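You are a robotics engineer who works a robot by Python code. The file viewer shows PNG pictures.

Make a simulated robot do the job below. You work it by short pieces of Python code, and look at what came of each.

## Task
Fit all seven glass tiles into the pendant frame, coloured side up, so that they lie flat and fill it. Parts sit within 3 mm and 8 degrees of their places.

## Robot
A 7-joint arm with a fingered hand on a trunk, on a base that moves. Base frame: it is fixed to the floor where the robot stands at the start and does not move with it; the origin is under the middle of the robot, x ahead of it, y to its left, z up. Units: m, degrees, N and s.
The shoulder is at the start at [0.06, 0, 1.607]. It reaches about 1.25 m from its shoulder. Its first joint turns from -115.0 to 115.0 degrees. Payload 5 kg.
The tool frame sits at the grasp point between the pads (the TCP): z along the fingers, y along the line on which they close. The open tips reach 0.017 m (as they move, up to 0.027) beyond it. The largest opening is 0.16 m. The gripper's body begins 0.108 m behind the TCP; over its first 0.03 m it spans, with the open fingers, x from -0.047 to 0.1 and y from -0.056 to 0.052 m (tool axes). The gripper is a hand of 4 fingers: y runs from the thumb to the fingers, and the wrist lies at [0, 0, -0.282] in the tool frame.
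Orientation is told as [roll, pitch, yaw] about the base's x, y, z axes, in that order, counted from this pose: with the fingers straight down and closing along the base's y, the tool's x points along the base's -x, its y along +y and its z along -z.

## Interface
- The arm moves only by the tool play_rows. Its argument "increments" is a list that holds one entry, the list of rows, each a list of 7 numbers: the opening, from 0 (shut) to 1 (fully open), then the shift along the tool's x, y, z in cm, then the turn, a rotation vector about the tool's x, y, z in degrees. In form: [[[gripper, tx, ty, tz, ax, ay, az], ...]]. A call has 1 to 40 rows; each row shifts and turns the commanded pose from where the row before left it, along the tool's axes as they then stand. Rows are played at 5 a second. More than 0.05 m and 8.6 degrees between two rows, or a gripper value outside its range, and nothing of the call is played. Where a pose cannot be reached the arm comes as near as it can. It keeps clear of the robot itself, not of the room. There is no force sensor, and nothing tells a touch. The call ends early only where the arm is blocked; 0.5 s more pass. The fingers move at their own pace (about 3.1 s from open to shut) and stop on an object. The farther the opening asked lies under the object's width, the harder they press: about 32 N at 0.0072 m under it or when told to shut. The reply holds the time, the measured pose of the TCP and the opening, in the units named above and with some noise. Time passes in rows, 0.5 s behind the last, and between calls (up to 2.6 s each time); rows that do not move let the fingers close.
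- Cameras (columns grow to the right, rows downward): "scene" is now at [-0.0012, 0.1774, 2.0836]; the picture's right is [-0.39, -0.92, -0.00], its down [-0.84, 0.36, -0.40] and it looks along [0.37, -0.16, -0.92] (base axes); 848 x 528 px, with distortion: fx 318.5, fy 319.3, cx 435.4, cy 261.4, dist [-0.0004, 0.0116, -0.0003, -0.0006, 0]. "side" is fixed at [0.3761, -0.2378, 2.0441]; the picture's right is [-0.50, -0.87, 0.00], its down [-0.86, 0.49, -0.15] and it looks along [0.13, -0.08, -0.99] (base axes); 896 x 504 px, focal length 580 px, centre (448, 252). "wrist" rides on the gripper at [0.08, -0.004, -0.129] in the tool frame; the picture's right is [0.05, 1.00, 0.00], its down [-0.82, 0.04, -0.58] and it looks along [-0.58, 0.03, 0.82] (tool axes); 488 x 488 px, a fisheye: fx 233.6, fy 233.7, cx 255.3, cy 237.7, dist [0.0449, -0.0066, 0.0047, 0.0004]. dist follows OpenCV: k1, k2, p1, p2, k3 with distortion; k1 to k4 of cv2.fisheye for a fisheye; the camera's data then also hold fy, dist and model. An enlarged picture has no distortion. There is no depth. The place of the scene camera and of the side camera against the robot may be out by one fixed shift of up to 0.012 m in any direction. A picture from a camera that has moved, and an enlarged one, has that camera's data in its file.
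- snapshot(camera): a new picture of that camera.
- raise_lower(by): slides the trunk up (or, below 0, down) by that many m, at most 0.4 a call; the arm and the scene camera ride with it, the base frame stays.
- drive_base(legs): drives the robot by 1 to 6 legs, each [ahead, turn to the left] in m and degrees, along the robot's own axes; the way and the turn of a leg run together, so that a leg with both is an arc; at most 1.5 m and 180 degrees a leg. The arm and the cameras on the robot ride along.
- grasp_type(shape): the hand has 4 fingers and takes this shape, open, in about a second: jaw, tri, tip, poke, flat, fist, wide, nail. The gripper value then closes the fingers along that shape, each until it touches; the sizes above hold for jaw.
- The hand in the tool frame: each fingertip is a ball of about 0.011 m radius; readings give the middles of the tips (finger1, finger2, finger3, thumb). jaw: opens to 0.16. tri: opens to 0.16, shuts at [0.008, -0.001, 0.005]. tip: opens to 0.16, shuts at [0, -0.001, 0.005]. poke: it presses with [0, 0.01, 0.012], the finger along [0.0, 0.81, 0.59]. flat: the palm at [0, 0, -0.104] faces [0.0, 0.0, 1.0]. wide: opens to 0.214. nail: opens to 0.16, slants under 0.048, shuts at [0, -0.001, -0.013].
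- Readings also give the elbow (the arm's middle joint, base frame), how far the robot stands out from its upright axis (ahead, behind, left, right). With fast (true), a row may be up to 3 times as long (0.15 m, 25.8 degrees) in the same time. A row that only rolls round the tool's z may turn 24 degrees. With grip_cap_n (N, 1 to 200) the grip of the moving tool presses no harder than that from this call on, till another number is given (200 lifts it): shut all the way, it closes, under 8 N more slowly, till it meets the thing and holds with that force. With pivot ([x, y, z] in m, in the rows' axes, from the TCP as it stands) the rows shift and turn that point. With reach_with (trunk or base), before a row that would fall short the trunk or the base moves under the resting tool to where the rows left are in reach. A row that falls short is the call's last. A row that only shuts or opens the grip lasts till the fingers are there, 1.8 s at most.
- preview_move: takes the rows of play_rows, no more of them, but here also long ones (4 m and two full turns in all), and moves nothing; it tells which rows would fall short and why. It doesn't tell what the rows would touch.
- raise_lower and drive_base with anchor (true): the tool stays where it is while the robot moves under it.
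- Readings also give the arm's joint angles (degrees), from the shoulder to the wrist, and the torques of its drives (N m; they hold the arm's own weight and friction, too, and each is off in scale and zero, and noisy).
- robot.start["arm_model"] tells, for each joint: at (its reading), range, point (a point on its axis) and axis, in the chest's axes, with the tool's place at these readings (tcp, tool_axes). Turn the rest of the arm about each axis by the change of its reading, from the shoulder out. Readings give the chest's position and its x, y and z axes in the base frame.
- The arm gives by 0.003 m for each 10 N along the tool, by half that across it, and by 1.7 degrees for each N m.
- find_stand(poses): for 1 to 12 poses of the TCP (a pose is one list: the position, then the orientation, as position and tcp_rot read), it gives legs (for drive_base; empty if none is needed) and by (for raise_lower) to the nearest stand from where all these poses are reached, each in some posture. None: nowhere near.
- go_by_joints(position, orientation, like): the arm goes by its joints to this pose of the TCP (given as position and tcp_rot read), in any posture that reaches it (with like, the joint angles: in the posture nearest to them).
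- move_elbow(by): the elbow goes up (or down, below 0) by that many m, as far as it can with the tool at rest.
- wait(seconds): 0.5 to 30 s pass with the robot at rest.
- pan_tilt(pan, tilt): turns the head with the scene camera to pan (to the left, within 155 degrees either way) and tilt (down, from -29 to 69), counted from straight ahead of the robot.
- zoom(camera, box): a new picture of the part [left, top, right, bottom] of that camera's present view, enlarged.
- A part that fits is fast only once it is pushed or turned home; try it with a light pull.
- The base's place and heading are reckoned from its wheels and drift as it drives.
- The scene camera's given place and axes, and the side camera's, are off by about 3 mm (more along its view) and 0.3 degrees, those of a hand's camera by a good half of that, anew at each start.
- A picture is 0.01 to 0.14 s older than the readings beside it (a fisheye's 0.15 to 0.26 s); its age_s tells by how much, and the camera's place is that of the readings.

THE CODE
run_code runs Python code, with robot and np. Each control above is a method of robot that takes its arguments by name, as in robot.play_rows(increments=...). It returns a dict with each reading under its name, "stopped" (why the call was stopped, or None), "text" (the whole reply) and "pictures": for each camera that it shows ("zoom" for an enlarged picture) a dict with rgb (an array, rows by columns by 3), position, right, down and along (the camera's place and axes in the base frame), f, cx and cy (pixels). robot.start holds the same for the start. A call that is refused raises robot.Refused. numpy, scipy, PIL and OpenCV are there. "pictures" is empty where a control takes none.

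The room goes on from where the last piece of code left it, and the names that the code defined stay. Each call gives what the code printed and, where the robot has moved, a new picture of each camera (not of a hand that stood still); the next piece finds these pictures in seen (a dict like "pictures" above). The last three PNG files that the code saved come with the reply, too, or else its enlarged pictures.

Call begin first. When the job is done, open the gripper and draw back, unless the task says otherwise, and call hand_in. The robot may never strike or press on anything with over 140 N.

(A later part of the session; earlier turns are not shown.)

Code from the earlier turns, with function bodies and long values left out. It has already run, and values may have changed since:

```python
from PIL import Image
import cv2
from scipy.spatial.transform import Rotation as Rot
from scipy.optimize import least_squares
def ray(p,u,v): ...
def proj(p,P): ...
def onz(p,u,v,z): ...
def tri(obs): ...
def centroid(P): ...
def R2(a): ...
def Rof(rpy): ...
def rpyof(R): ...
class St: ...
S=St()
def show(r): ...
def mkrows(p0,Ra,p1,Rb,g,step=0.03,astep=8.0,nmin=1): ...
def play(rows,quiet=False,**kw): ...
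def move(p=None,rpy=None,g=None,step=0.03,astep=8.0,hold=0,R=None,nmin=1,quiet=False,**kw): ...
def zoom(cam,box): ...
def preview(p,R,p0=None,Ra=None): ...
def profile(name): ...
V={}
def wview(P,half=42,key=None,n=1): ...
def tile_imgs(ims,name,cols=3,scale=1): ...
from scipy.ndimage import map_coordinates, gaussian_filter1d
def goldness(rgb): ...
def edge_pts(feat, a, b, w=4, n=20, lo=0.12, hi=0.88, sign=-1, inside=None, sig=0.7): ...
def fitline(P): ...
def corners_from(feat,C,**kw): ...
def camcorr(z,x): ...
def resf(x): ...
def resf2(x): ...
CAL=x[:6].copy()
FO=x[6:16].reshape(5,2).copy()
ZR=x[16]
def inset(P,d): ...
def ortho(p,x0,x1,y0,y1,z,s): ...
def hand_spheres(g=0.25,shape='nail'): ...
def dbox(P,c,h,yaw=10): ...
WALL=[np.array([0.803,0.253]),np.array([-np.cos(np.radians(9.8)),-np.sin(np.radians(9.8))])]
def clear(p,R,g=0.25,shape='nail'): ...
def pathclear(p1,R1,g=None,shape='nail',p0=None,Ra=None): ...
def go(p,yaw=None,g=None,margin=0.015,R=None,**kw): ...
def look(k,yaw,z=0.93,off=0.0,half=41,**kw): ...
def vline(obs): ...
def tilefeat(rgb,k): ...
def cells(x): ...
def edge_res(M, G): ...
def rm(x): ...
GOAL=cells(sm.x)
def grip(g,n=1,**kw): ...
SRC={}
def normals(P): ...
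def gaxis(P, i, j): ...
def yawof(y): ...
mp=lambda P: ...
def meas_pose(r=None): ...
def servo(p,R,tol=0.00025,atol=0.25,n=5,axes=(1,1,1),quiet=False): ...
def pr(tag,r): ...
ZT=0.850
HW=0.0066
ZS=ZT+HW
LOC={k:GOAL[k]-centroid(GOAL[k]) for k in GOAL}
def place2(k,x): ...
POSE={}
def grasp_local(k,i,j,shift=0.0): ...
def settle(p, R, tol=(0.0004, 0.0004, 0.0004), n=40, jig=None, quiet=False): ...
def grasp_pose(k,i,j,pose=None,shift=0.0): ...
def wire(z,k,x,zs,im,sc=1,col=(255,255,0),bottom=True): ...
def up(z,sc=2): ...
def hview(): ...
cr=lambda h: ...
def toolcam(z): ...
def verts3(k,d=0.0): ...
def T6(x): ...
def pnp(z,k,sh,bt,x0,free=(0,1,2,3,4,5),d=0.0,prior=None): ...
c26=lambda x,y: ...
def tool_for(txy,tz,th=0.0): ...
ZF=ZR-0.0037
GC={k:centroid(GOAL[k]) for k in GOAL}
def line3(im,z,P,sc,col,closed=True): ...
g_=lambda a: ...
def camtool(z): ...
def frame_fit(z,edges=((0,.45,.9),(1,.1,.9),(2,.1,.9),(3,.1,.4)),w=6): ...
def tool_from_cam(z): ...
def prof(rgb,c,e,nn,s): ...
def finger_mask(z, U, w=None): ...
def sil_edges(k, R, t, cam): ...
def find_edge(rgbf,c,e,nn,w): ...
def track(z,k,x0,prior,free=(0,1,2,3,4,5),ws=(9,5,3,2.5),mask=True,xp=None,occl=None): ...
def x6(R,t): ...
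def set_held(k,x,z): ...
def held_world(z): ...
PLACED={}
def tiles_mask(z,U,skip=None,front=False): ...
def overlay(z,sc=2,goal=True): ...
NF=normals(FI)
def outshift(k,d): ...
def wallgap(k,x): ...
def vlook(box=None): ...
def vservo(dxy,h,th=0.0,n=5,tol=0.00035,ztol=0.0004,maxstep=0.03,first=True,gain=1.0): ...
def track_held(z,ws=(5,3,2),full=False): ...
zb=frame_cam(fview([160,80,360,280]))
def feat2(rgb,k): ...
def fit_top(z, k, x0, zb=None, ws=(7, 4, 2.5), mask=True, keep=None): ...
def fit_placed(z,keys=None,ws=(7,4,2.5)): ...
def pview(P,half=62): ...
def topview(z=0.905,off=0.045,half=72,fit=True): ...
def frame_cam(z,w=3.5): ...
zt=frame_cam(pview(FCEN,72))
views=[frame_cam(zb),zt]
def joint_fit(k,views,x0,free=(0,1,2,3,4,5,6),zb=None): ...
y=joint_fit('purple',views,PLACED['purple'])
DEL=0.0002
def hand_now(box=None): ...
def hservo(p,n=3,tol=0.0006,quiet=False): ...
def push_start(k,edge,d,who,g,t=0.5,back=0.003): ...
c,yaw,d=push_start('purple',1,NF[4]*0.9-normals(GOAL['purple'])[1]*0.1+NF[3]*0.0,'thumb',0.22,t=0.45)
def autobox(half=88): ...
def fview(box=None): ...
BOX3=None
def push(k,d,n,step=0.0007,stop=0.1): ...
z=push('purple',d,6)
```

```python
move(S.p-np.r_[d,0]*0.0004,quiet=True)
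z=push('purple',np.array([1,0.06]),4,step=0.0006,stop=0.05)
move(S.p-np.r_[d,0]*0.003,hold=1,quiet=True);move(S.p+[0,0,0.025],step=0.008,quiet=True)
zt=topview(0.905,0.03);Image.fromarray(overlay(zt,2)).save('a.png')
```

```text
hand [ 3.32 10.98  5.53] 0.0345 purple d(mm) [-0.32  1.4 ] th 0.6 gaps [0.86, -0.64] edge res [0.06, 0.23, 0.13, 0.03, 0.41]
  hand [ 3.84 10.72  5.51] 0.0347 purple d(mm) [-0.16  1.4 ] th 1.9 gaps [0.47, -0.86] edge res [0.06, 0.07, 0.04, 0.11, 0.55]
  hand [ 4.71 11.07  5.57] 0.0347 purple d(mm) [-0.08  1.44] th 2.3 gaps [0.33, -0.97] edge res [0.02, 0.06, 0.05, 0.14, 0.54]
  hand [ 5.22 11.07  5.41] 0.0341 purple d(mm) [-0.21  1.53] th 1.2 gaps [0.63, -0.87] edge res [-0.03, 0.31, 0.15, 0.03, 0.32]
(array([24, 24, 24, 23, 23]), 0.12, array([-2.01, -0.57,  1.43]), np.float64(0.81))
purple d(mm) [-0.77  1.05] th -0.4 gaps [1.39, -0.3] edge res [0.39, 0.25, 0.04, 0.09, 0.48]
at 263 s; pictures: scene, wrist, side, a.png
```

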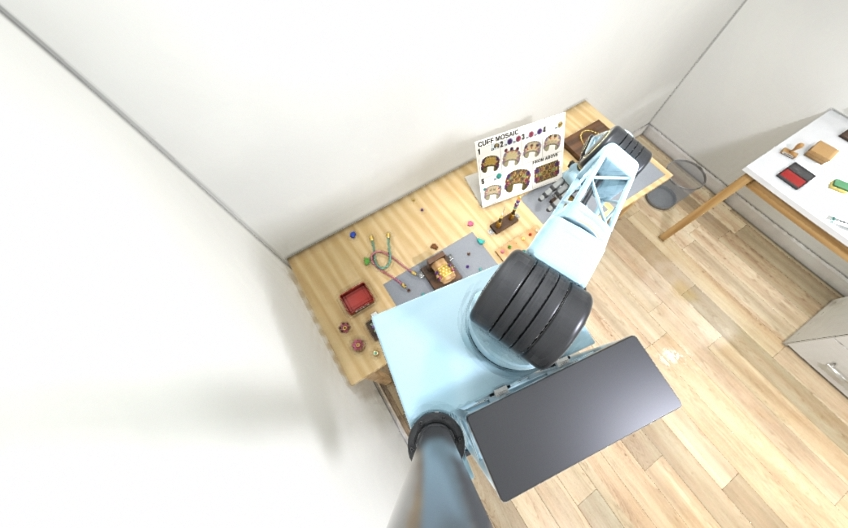

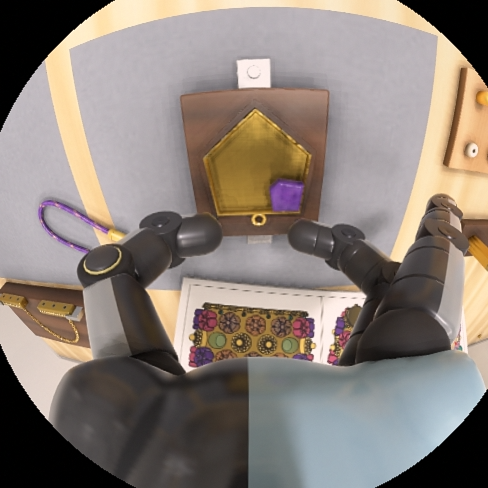

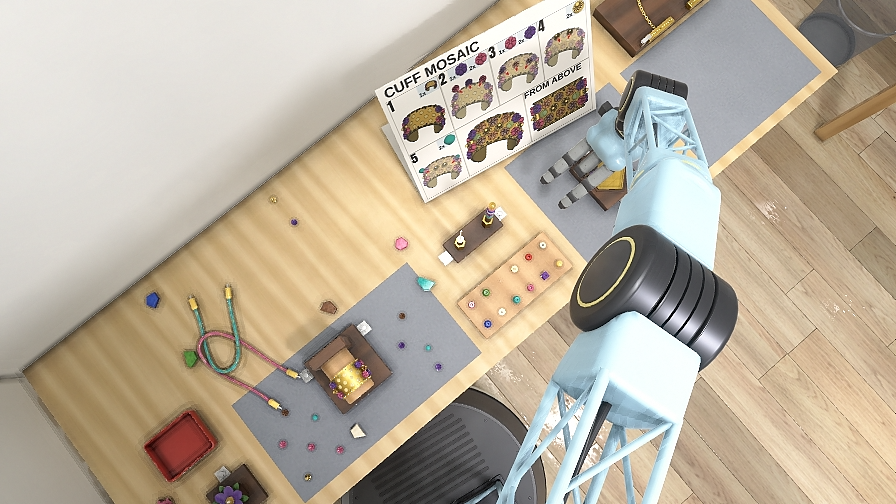

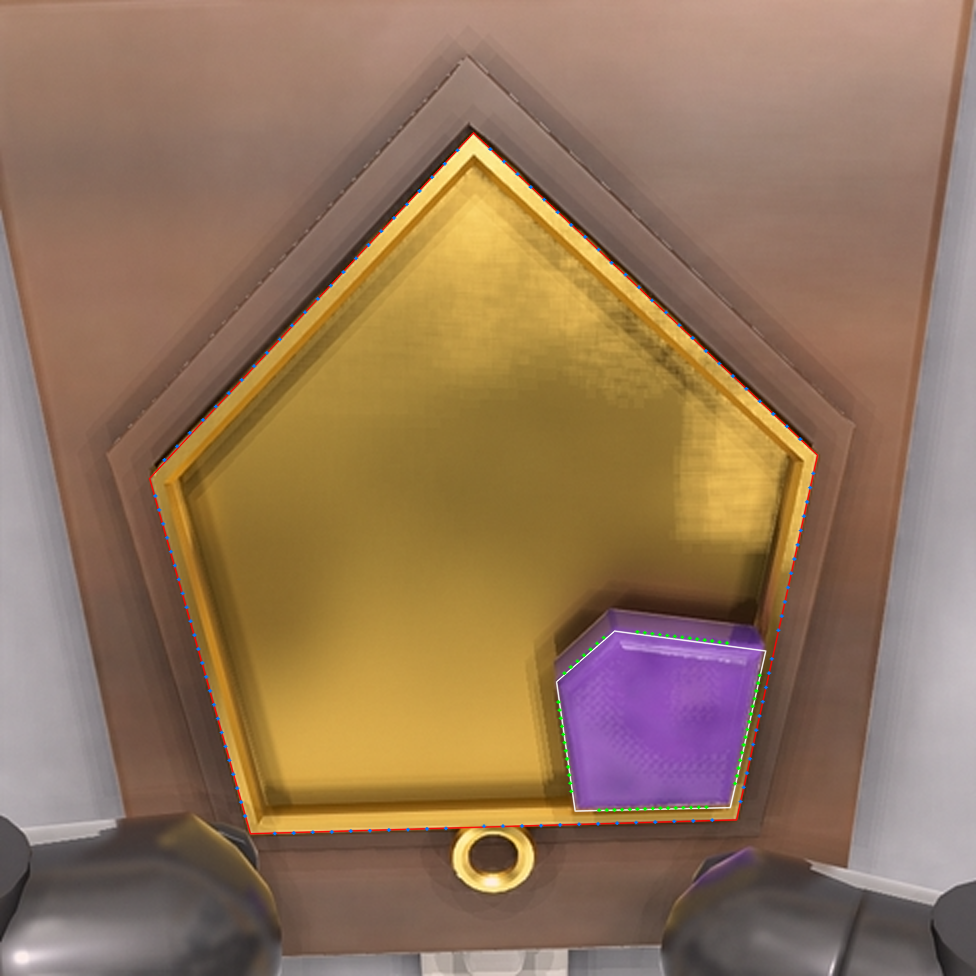

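```python
def do_push(k,edge,who,d=None,t=0.5,g=0.22,h=0.0040,back=0.0025,n=8,step=0.0007,stop=0.0,extra=1):
    d=-normals(place2(k,PLACED[k][[0,1,5]]))[edge] if d is None else d
    c,yaw,d=push_start(k,edge,d,who,g,t,back);print('push yaw',round(yaw))
    go(np.r_[c,ZF+0.03],yaw,g=g,hold=2,margin=0.008,quiet=True)
    hservo(np.r_[c,ZF+0.012],n=1,quiet=True);hservo(np.r_[c,ZF+h],n=2)
    z=push(k,d,n,step,stop)
    move(S.p-np.r_[d,0]*0.002,hold=1,quiet=True);move(S.p+[0,0,0.025],step=0.008,quiet=True)
    return z
z=do_push('purple',0,'thumb')
zt=topview(0.905,0.03);tile_imgs([overlay(z,1.8),overlay(zt,1.8)],'a.png',2)
```

```text
push yaw -38
  hand err [ 0.31 -0.42  8.3 ] (array([24, 12,  7, 22, 24]), 0.08, array([-0.69,  0.04,  0.4 ]), np.float64(0.7))
  hand err [ 1.06 -1.89 -1.8 ] (array([10, 11, 12, 24,  0]), 0.12, array([ 1.25, -2.  ,  0.27]), np.float64(0.8))
  hand err [-1.86  1.8   1.71] (array([24,  9, 13, 24, 24]), 0.08, array([-1.21, -2.08,  0.51]), np.float64(0.64))
  hand [3.17 8.08 6.36] 0.0353 purple d(mm) [-0.81  0.97] th -0.0 gaps [1.51, -0.13] edge res [None, 0.3, 0.04, 0.04, 0.41]
  hand [3.17 8.11 6.35] 0.0353 purple d(mm) [-0.81  0.96] th -0.1 gaps [1.5, -0.14] edge res [None, 0.3, 0.04, 0.04, 0.41]
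  hand [3.32 9.5  5.73] 0.0353 purple d(mm) [0.57 1.06] th -0.0 gaps [0.13, -0.15] edge res [None, 0.33, 0.06, 0.04, 0.3]
  hand [ 3.65 10.02  5.67] 0.0351 purple d(mm) [0.75 1.07] th -0.2 gaps [-0.07, -0.18] edge res [None, 0.34, 0.09, 0.03, 0.28]
(array([24, 24, 24, 18, 24]), 0.07, array([-1.27, -0.22,  0.12]), np.float64(0.68))
purple d(mm) [1.01 0.88] th -0.3 gaps [-0.31, 0.0] edge res [0.11, 0.07, 0.09, 0.35, 0.4]
at 278 s; pictures: scene, wrist, side, a.png
```

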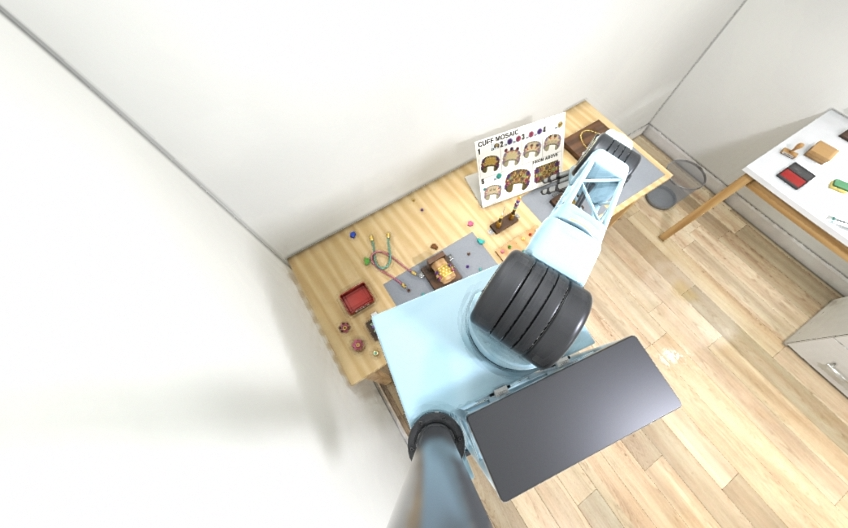

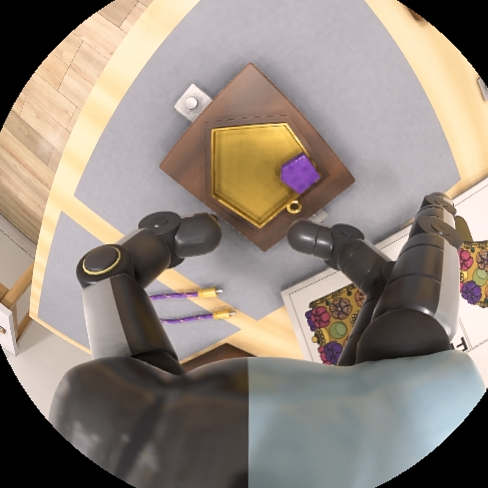

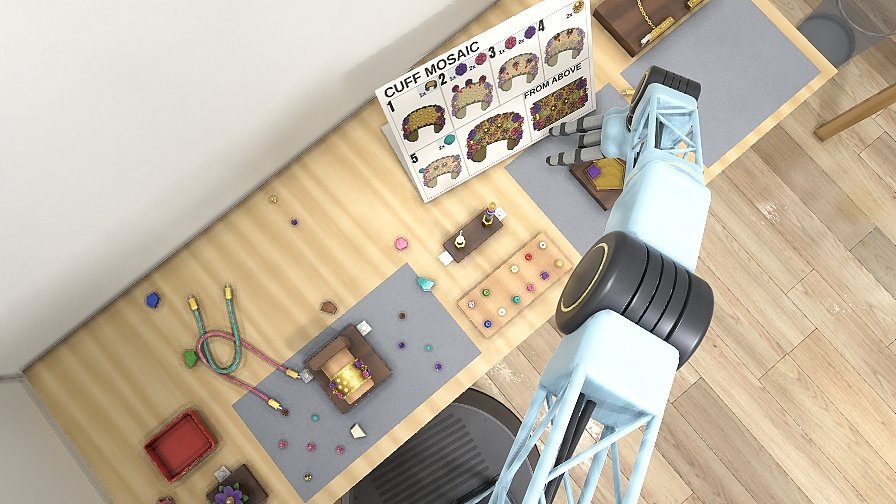

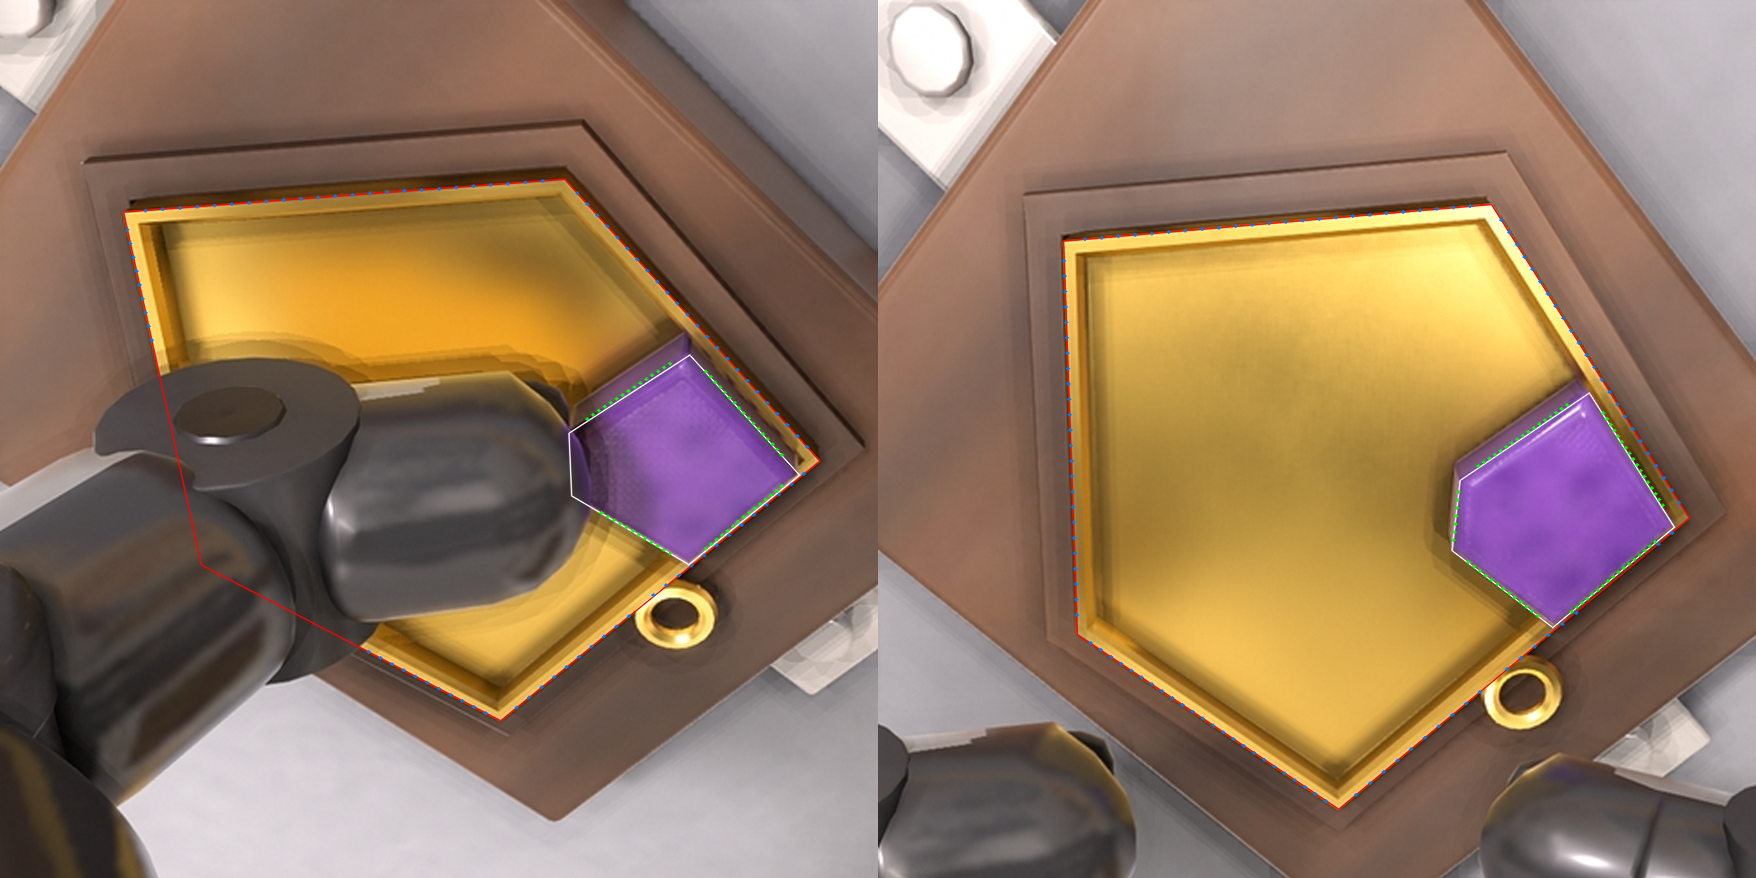

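```python
go([0.47,-0.69,1.00],-20,quiet=True)
go([0.42,-0.62,1.12],-20,step=0.04,quiet=True)
go([0.48,-0.22,1.12],-20,step=0.04,quiet=True)
go([0.63,-0.10,1.0],-20,step=0.04)
r=robot.grasp_type(shape='poke');S.g=1;print(r['text'])
r=robot.wait(seconds=1);print(r['fingertips'])
```

```text
t 284.8 pos [0.63, -0.1011, 1.0] rot [0.1, 0.3, -19.9] w 0.0379 stop None | cmd [ 0.63 -0.1   1.  ] [  0.   0. -20.]
time_s: 286.4
position: [0.6305, -0.1007, 1.0001]
tcp_rot: [0.1, 0.2, -19.9]
width: 0.0
shape: poke
fingertips: [[0.0299, 0.0124, -0.0349], [-0.0002, 0.0135, -0.0344], [-0.0294, 0.0118, -0.0345], [0.0001, 0.0067, 0.003]]
joint angles: [9.4, 70.6, -0.7, 103.0, 6.9, 6.5, -86.5]
joint torques: [1.11, -41.13, 4.95, -4.29, -0.61, -0.08, -0.09]
elbow: [0.5365, -0.08, 1.7331]
trunk travel left (down, up): [-0.967, 0.023]
robot x, y, heading: [-0.001, 0.0003, -0.2]
stands out: [0.7, 0.31, 0.35, 0.35]
chest position: [0.0004, -0.0002, 1.6114]
chest axes: [[1.0, 0.0, -0.0001], [0.0, 1.0, 0.0], [0.0001, 0.0, 1.0]]
head pan, tilt: [-23.2, 66.2]
[[0.0301, 0.0134, -0.0394], [-0.0002, 0.0137, -0.0394], [-0.0295, 0.0141, -0.0384], [0.0, -0.0002, 0.0043]]
at 287 s; pictures: scene, wrist, side
```

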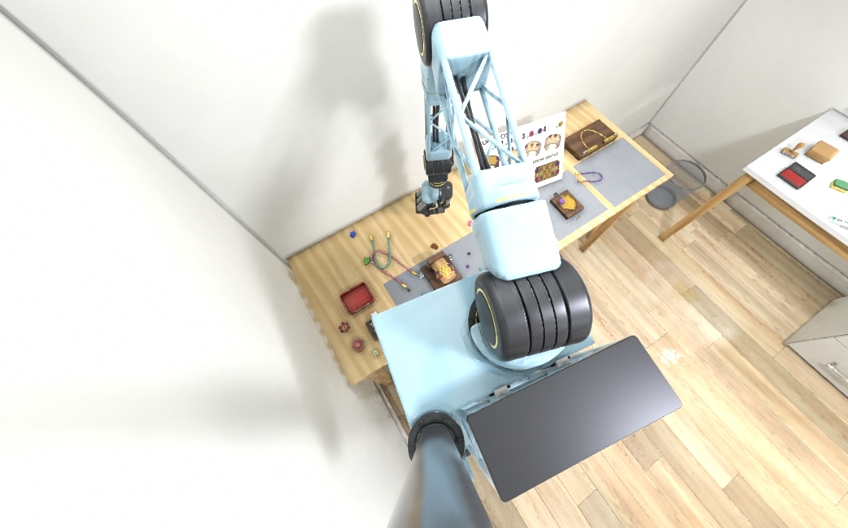

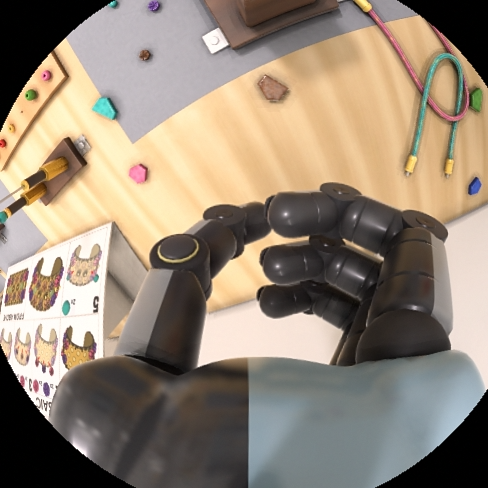

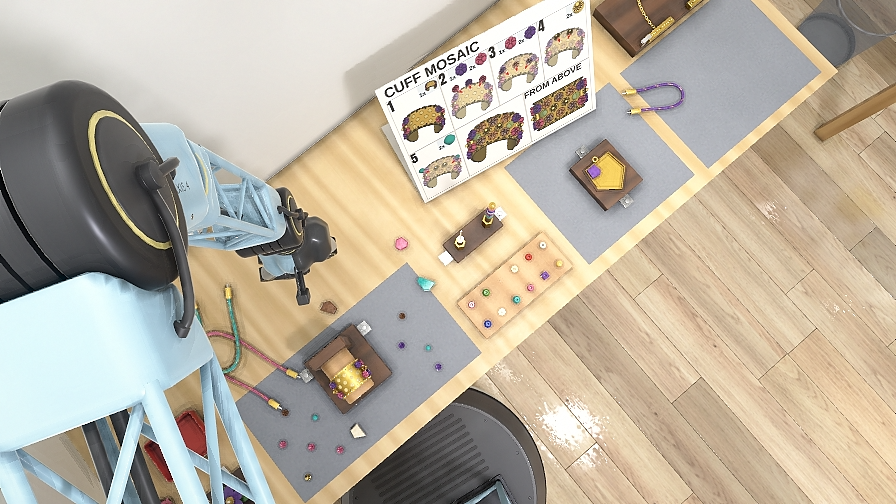

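```python
_hs=hand_spheres
def hand_spheres(g=0.25,shape='nail'):
    if shape!='poke': return _hs(g,shape)
    L=[(0,0,.004,.014),(0,-.02,-.011,.015),(0,-.043,-.047,.017),(0,-.04,-.085,.017),(.08,0,-.135,.028),(.06,0,-.16,.03)]
    for sx in(-.03,0,.03): L+=[(sx,.014,-.039,.013),(sx,.04,-.035,.014),(sx,.07,-.06,.016),(sx,.055,-.10,.017)]
    for zz in(-.125,-.15,-.175):
        for sx in(-.022,.025):
            for sy in(-.03,.027):L.append((sx,sy,zz,.028))
    return np.array(L+[(0,0,-.21,.045),(0,0,-.25,.05),(0,0,-.282,.06)])
def clear(p,R,g=0.25,shape='nail'):
    H=hand_spheres(g,shape);P=p+H[:,:3]@R.T;r=H[:,3];o={}
    o['post']=min((dbox(P,(.536,-.352,.94),(.01,.01,.09))-r).min(),(dbox(P,(.544,-.42,.95),(.012,.012,.10))-r).min(),(dbox(P,(.535,-.385,.86),(.027,.066,.015))-r).min())
    o['cuff']=min((dbox(P,(.428,-.03,.86),(.064,.064,.012))-r).min(),(dbox(P,(.466,-.026,.90),(.013,.042,.055))-r).min(),(dbox(P,(.41,-.035,.905),(.045,.044,.045))-r).min())
    nrm=np.array([-0.28,0,0.148]);nrm/=np.linalg.norm(nrm)
    dc=np.linalg.norm(np.maximum(np.c_[(P-[.645,0,.85])@nrm,np.abs(P[:,1]+.545)-.215,P[:,2]-1.135,P[:,0]-.85],0),axis=1)
    o['card']=(dc-r).min(); o['wall']=((P[:,:2]-WALL[0])@WALL[1]-r).min()
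    o['beads']=(dbox(P,(.405,-.407,.86),(.052,.12,.02))-r).min()
    return o
WALL[0]=np.array([0.7975,0.264]);SHAPE='poke'
def zcam():
    robot.wait(seconds=0.5);z=camcorr(robot.snapshot(camera='wrist')['pictures']['wrist'],CAL);return tool_from_cam(z)[0]
def cservo(p,n=3,tol=0.0006,gain=0.8):
    for i in range(n+1):
        e=np.array(p)-zcam()
        if np.abs(e).max()<tol or i==n:break
        assert np.linalg.norm(e)<0.02
        move(S.p+e*gain,step=0.004,hold=1,quiet=True)
    print('  cam-based err',(-e*1e3).round(2))
def locate(k,guess=None,half=41,search=0.012,asearch=30):
    x0=np.r_[POSE[k][:2],ZT,0,0,POSE[k][2]] if guess is None else guess
    z=pview(x0[:3]+[0,0,0.004],half);f=tilefeat(z['rgb'],k);f=cv2.GaussianBlur(f,(0,0),1.2)
    ring=lambda d:np.vstack([Q[i]+np.linspace(.1,.9,6)[:,None]*(Q[(i+1)%len(Q)]-Q[i]) for Q in[inset(LOC[k],d)] for i in range(len(Q))])
    Pi,Po=ring(0.001),ring(-0.0012);best=(-1e9,)
    G=np.stack(np.meshgrid(np.arange(-search,search+1e-9,0.001),np.arange(-search,search+1e-9,0.001)),-1).reshape(-1,2)+x0[:2]
    for a in np.radians(np.arange(-asearch,asearch+1,4))+x0[5]:
        def sm_(Q):
            W=(Q@R2(a).T)[None]+G[:,None];uv=proj(z,np.c_[W.reshape(-1,2),np.full(W.shape[0]*W.shape[1],ZS)]);return map_coordinates(f,uv[:,::-1].T,order=1,mode='nearest').reshape(W.shape[:2]).mean(1)
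        sc=sm_(Pi)-sm_(Po);i=np.argmax(sc)
        if sc[i]>best[0]:best=(sc[i],G[i],a)
    x,obs,e=fit_top(z,k,np.r_[best[1],ZT,0,0,best[2]],zb=ZT,mask=SHAPE=='nail');POSE[k]=x[[0,1,5]];print(k,'at',x[:2],round(np.degrees(x[5]),1),e,round(best[0],1))
    im=up(z,1.5);wire(z,k,POSE[k],ZS,im,1.5,bottom=False);return im
def drag(k,yaw,to,press=0.0012,R=None,step=0.008):
    R=Rof([0,0,yaw]) if R is None else R;tipo=R@np.array([0,0.0043,0.0195]);c=np.r_[POSE[k][:2],ZT+0.0078]-tipo
    go(c+[0,0,0.04],R=R,quiet=True,margin=0.008);go(c+[0,0,0.005],R=R,step=0.012,hold=1,quiet=True,margin=0.008);cservo(c+[0,0,0.004],n=2)
    r=move(S.p-[0,0,0.004+press],step=0.002,hold=2,quiet=True);print('  pressed',((zcam()-c)*1e3).round(1),r['fingertips'][3])
    d=np.r_[np.array(to)-POSE[k][:2],0];r=go(S.p+d,step=step,hold=1,quiet=True,margin=0.008);print('  end',((zcam()-c-d)*1e3).round(1),r['fingertips'][3])
    move(S.p+[0,0,0.04],step=0.01,quiet=True);POSE[k]=np.r_[to,POSE[k][2]]
drag('brown',10,[0.60,-0.075])
move(S.p+[0.03,0,0.03],hold=2)
```

```text
cam-based err [ 0.59 -0.34  0.34]
  pressed [-0.4 -0.3 -0.3] [0.0, 0.001, 0.0038]
  end [-1.5 -0.5 -1.8] [-0.0003, 0.0003, 0.005]
t 298.9 pos [0.629, -0.0803, 0.9462] rot [-0.2, -0.1, 9.8] w 0.0 stop None | cmd [ 0.6302 -0.0801  0.9469] [ 0.  0. 10.]
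at 299 s; pictures: scene, wrist, side
```

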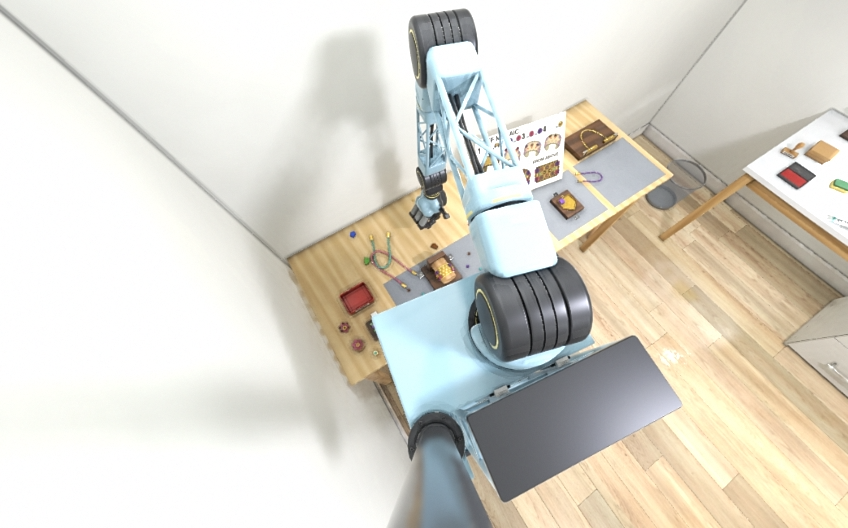

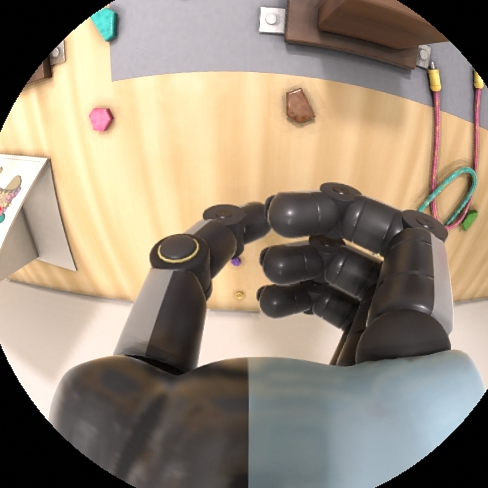

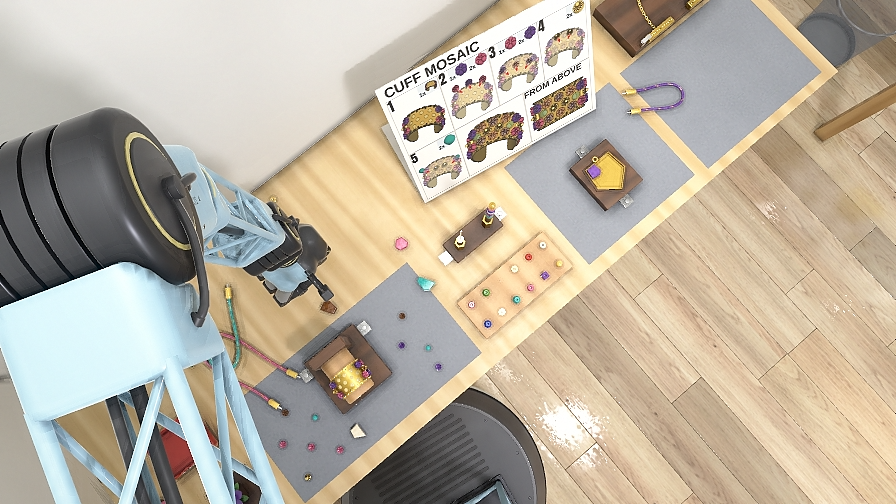

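```python
POSE['brown']=np.r_[centroid(SRC['brown']),POSE['brown'][2]]
def shove(k,edge,dist,d=None,hn=0.002,R=None,gap=0.004,step=0.006,margin=0.008):
    P=place2(k,POSE[k]);N=normals(P);d=-N[edge] if d is None else np.array(d)/np.linalg.norm(d);c=POSE[k][:2]
    s=(N[edge]@(P[edge]-c))/(N[edge]@-d);a=c-d*(s+0.0085+gap);R=Rof([0,0,yawof(d)]) if R is None else R
    p=np.r_[a,ZT+hn+0.0153]-R@np.array([0,0,0.0043]);print('shove yaw',round(yawof(d)),'from',p)
    go(p+[0,0,0.05],R=R,quiet=True,margin=margin);go(p+[0,0,0.012],R=R,step=0.012,hold=1,quiet=True,margin=margin);cservo(p+[0,0,0.012],n=1)
    move(S.p-[0,0,0.012],step=0.004,hold=1,quiet=True);cservo(p,n=2,tol=0.0008)
    go(S.p+np.r_[d,0]*(dist+gap),step=step,hold=1,quiet=True,margin=margin);print('  end',((zcam()-p)*1e3).round(1))
    move(S.p-np.r_[d,0]*0.004,quiet=True);move(S.p+[0,0,0.04],step=0.012,quiet=True);POSE[k]=np.r_[c+d*dist,POSE[k][2]]
def survey(k,z=0.93,off=0.06,**kw):
    p=np.r_[POSE[k][:2],z]-S.R[:,0]*off;p[2]=z;go(p,hold=1,quiet=True,margin=0.008);return locate(k,**kw)
go([0.60,-0.08,0.99],-70,quiet=True);go([0.58,-0.04,0.99],-153,quiet=True)
shove('brown',4,0.07)
Image.fromarray(survey('brown',off=0.03)).save('a.png')
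```

```text
shove yaw -137 from [ 0.5381 -0.0392  0.8716]
  cam-based err [1.2  0.59 1.4 ]
  cam-based err [-0.31  0.84 -0.07]
  end [ 50.  -52.9   2.4]
brown at [ 0.5974 -0.1056] -18.5 [0.07, 0.01, -0.03, 0.07, -0.01] 24.3
at 319 s; pictures: scene, wrist, side, a.png
```

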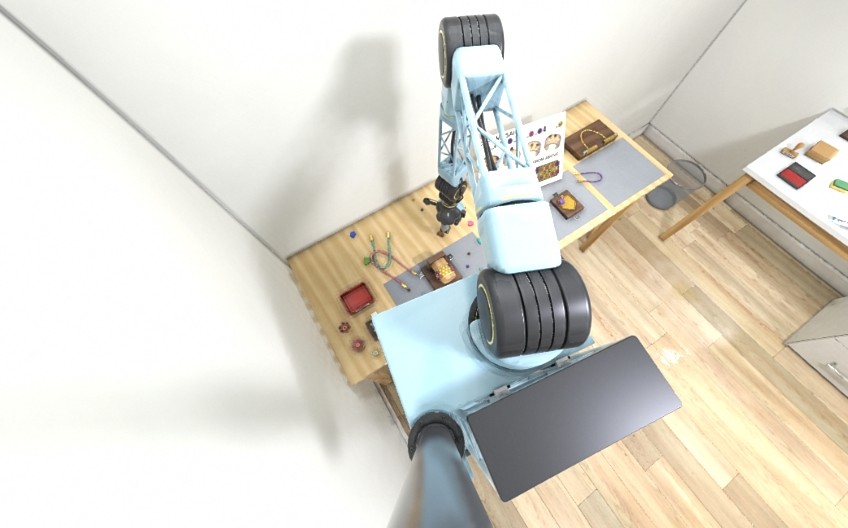

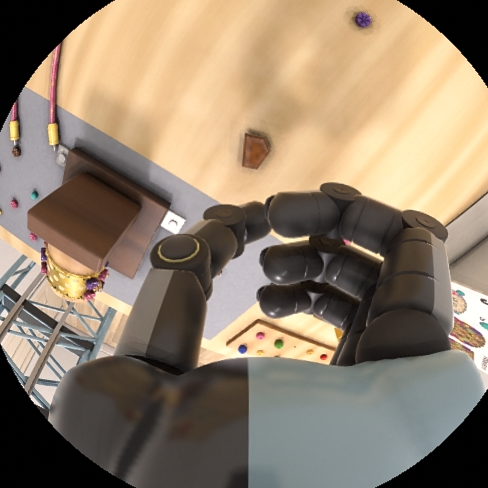

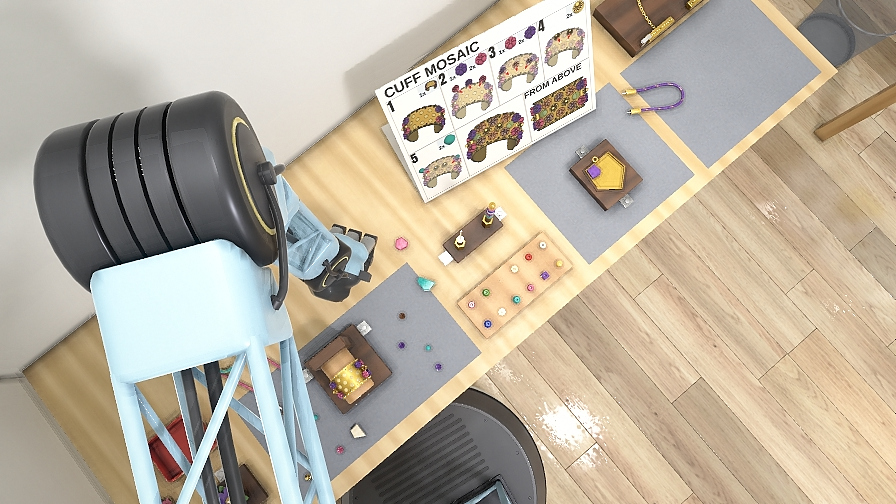

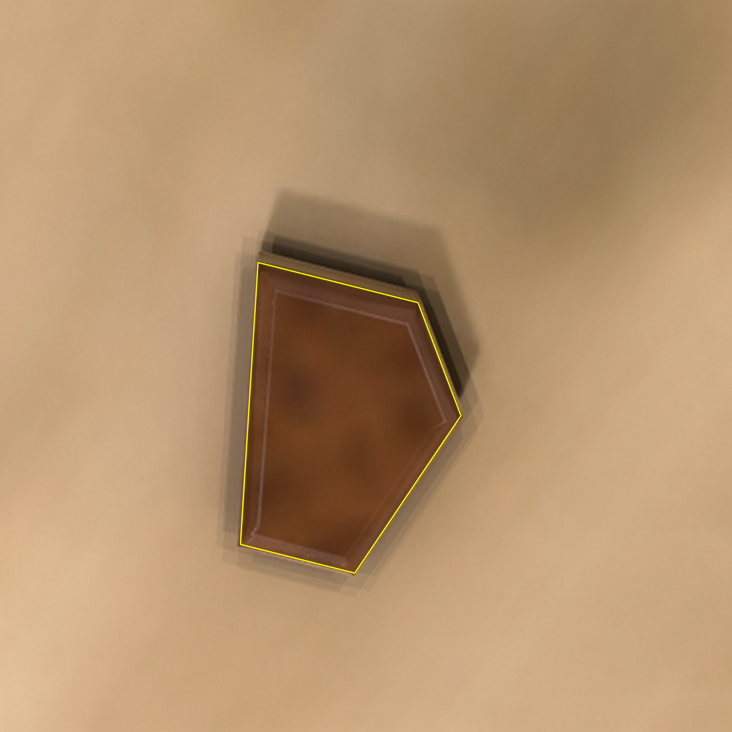

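```python
ims=[]
for k,z in(('green',camcorr(V['green'][0],CAL)),('green',camcorr(V['green'][1],CAL))):
    c=POSE[k][:2];s=0.0001;im=ortho(z,c[0]-.04,c[0]+.04,c[1]-.04,c[1]+.04,0.857,s).copy()
    f=lambda P:np.stack([(c[1]+.04-np.atleast_2d(P)[:,1])/s,(c[0]+.04-np.atleast_2d(P)[:,0])/s],1).round().astype(np.int32)
    P=place2(k,POSE[k]);cv2.polylines(im,[f(P)],True,(255,255,0),1)
    for i in range(len(P)):cv2.putText(im,'e%d'%i,tuple(f((P[i]+P[(i+1)%len(P)])/2*.8+.2*c)[0].tolist()),0,0.6,(255,255,255),2)
    ims.append(im)
tile_imgs(ims,'a.png',2)
for k in('green','blue','teal','cream'):print(k,POSE[k],'\n',normals(place2(k,POSE[k])).round(2).tolist())
print('cord top',tri([(camcorr(V['green'][0],CAL),1049-976,152),(camcorr(V['green'][1],CAL),110,879-488)]))
```

```text
green [ 0.6032  0.2307 -2.6151] 
 [[-0.73, 0.69], [-0.89, -0.46], [-0.04, -1.0], [0.88, -0.48], [0.17, 0.99]]
blue [0.7469 0.2464 2.2714] 
 [[-0.65, 0.76], [-0.73, -0.68], [0.16, -0.99], [1.0, 0.03], [0.44, 0.9]]
teal [ 0.4977 -0.2518  0.4252] 
 [[-0.12, 0.99], [-0.85, 0.53], [-0.93, -0.37], [0.66, -0.76], [0.83, 0.56]]
cream [ 0.3119  0.0105 -1.5982] 
 [[-0.01, 1.0], [-0.94, 0.33], [0.14, -0.99], [0.96, 0.28]]
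cord top (array([0.5866, 0.2105, 0.858 ]), [np.float64(0.00014541764133228085), np.float64(0.0001454176413321796)])
at 319 s; pictures: a.png
```

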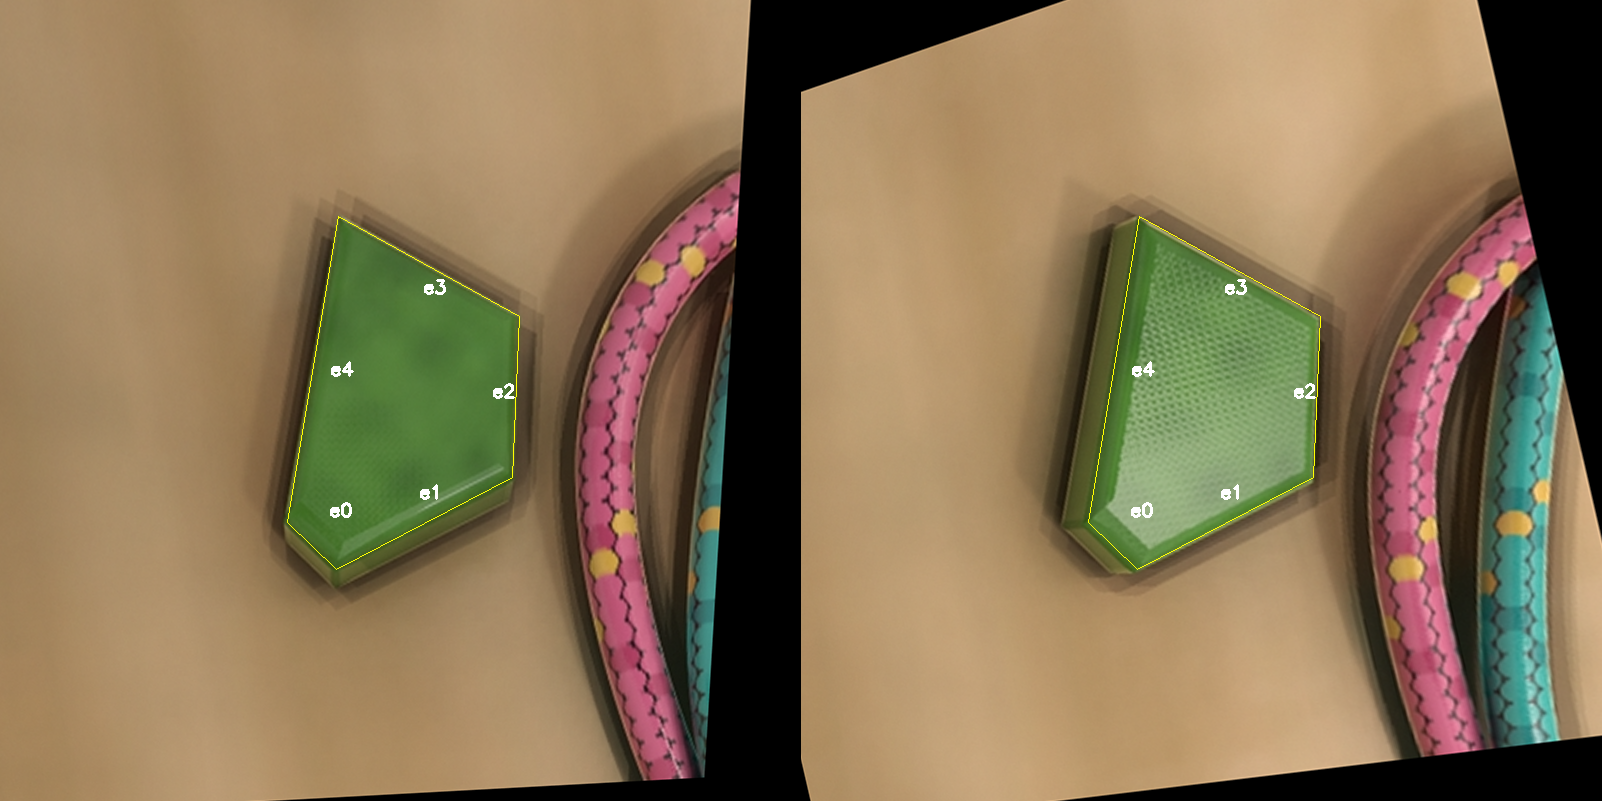

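```python
go([0.60,0.0,0.98],-110,quiet=True);go([0.58,0.225,0.96],-76,quiet=True)
shove('green',1,0.045,d=[0.96,0.28])
Image.fromarray(survey('green',off=0.03)).save('a.png');print(normals(place2('green',POSE['green'])).round(2).tolist())
```

```text
shove yaw -74 from [0.5794 0.2237 0.8716]
  cam-based err [-1.31  2.08  0.2 ]
  cam-based err [-0.7  -0.24 -0.3 ]
  end [45.5 12.9 -1.3]
green at [0.6484 0.2431] -157.6 [-0.02, -0.07, -0.01, -0.07, -0.05] 81.9
[[-0.63, 0.78], [-0.94, -0.34], [-0.18, -0.98], [0.8, -0.6], [0.3, 0.95]]
at 335 s; pictures: scene, wrist, side, a.png
```

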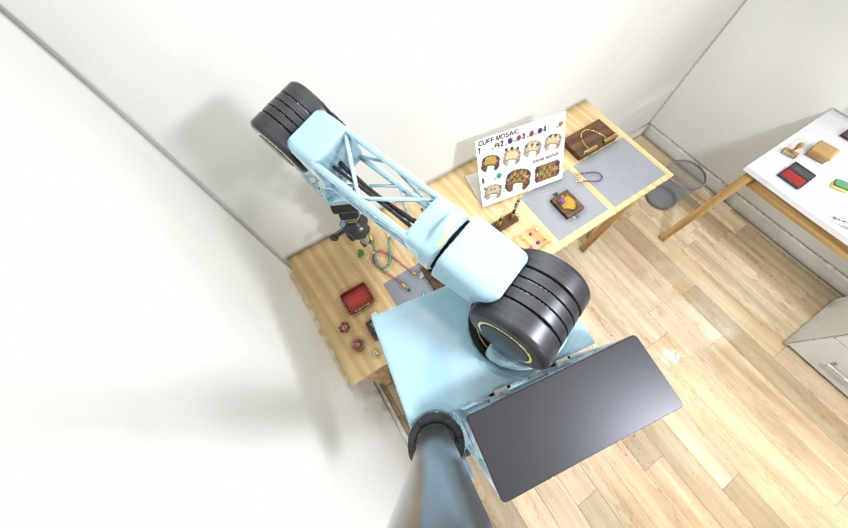

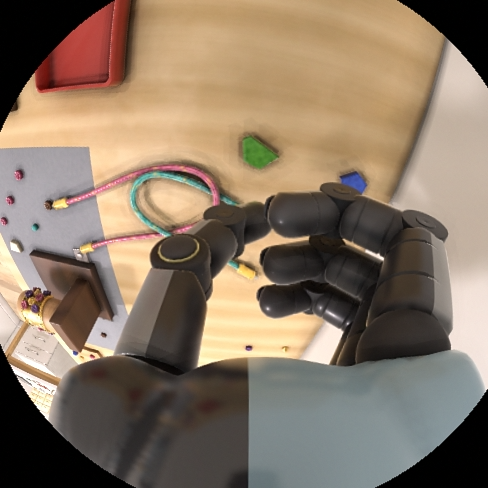

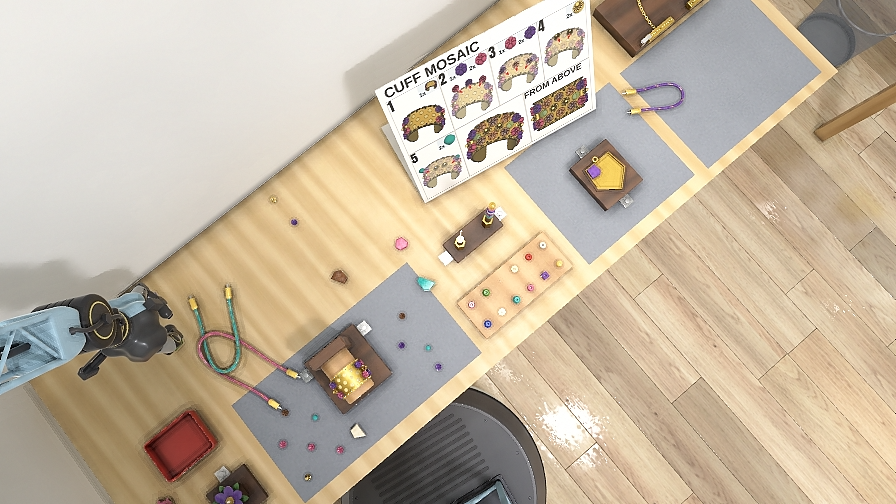

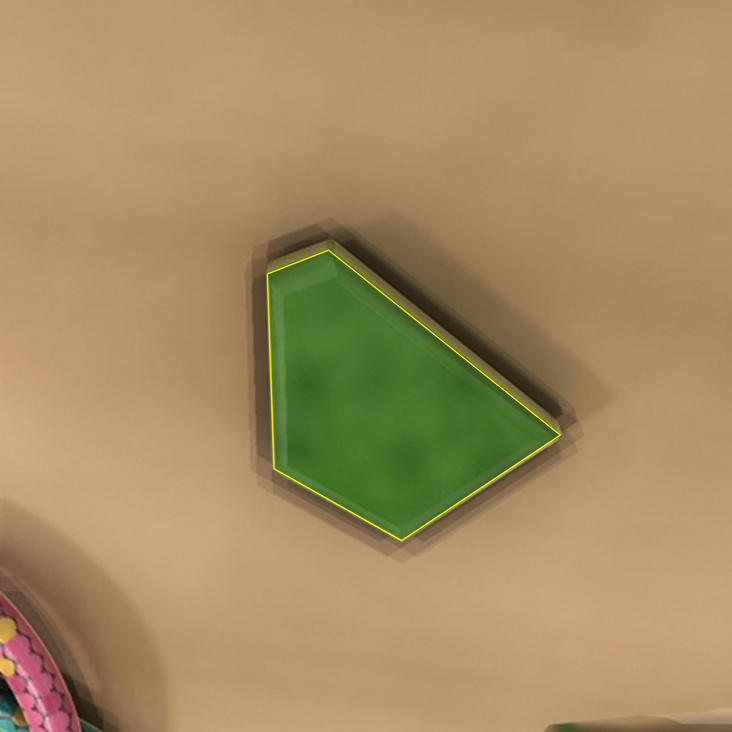

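```python
go([0.645,0.22,0.94],-5,quiet=True)
shove('green',2,0.045,d=[0.08,1])
im1=survey('green',off=0.03)
def set_shape(s,g=0.2):
    global SHAPE
    assert S.p[2]>0.925
    robot.grasp_type(shape=s);S.g=1;SHAPE=s
    if s=='nail': grip(g,8)
go([0.63,0.27,0.97],-10,quiet=True);set_shape('nail',0.21)
def approach(k,i,j,hn=0.0033,shift=0.0,margin=0.008):
    c,yaw,w=grasp_pose(k,i,j,shift=shift);g=(w+0.010)/0.16;print('grasp',k,c,round(yaw,1),round(w*1e3,1))
    go(np.r_[c,0.89],yaw,g=g,quiet=True,margin=margin,hold=1);go(np.r_[c,0.866],yaw,quiet=True,margin=margin,hold=1,step=0.012)
    for it in range(4):
        z=hview();x,obs,e=fit_top(z,k,np.r_[POSE[k][:2],ZT,0,0,POSE[k][2]],zb=ZT,ws=(16,8,4,2.5));tp_,Rt=tool_from_cam(z)
        c,yaw,w=grasp_pose(k,i,j,x[[0,1,5]],shift);err=np.r_[c,ZT+hn]-tp_;da=(yaw-rpyof(Rt)[2]+180)%360-180
        print('  err',(-err*1e3).round(2),round(da,1),e)
        if it==3 or (np.abs(err[:2]).max()<0.0009 and abs(err[2])<0.0006 and abs(da)<1.2):break
        assert np.linalg.norm(err[:2])<0.006 and abs(da)<12
        move(S.p+err*(0.8 if it else 0.92),R=Rot.from_euler('z',da if abs(da)>0.8 else 0,degrees=True).as_matrix()@S.R,step=0.004,hold=1,quiet=True)
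    POSE[k]=x[[0,1,5]];S.pre=(k,z,x,w);S.hz=tp_[2]-ZT;im=up(z,1.5);wire(z,k,POSE[k],ZS,im,1.5);return im
im2=approach('green',2,4);tile_imgs([im1,im2],'a.png',2)
```

```text
shove yaw -5 from [0.6464 0.2191 0.8716]
  cam-based err [-0.84  0.2  -0.08]
  cam-based err [ 1.61 -0.97 -0.95]
  end [ 4.  48.1  0.3]
green at [0.6511 0.2863] -152.0 [-0.07, 0.04, 0.13, 0.0, 0.09] 84.4
g 0.21 w 0.034 [[0.0296, 0.1227, -0.013], [-0.0003, 0.0277, -0.0119], [-0.0301, 0.1225, -0.014], [-0.0003, -0.0287, -0.0137]] t 357.3
grasp green [0.651  0.2858] -8.2 20.7
  err [ 1.7  -0.23 11.63] -0.1 [-0.01, 0.16, -0.01, 0.09, 0.06]
  err [-0.34  1.13 -0.47] -0.2 [0.02, 0.16, 0.0, 0.15, 0.06]
  err [-0.26 -0.74  0.55] -0.1 [0.02, 0.2, -0.12, 0.14, 0.05]
at 362 s; pictures: scene, wrist, side, a.png
```

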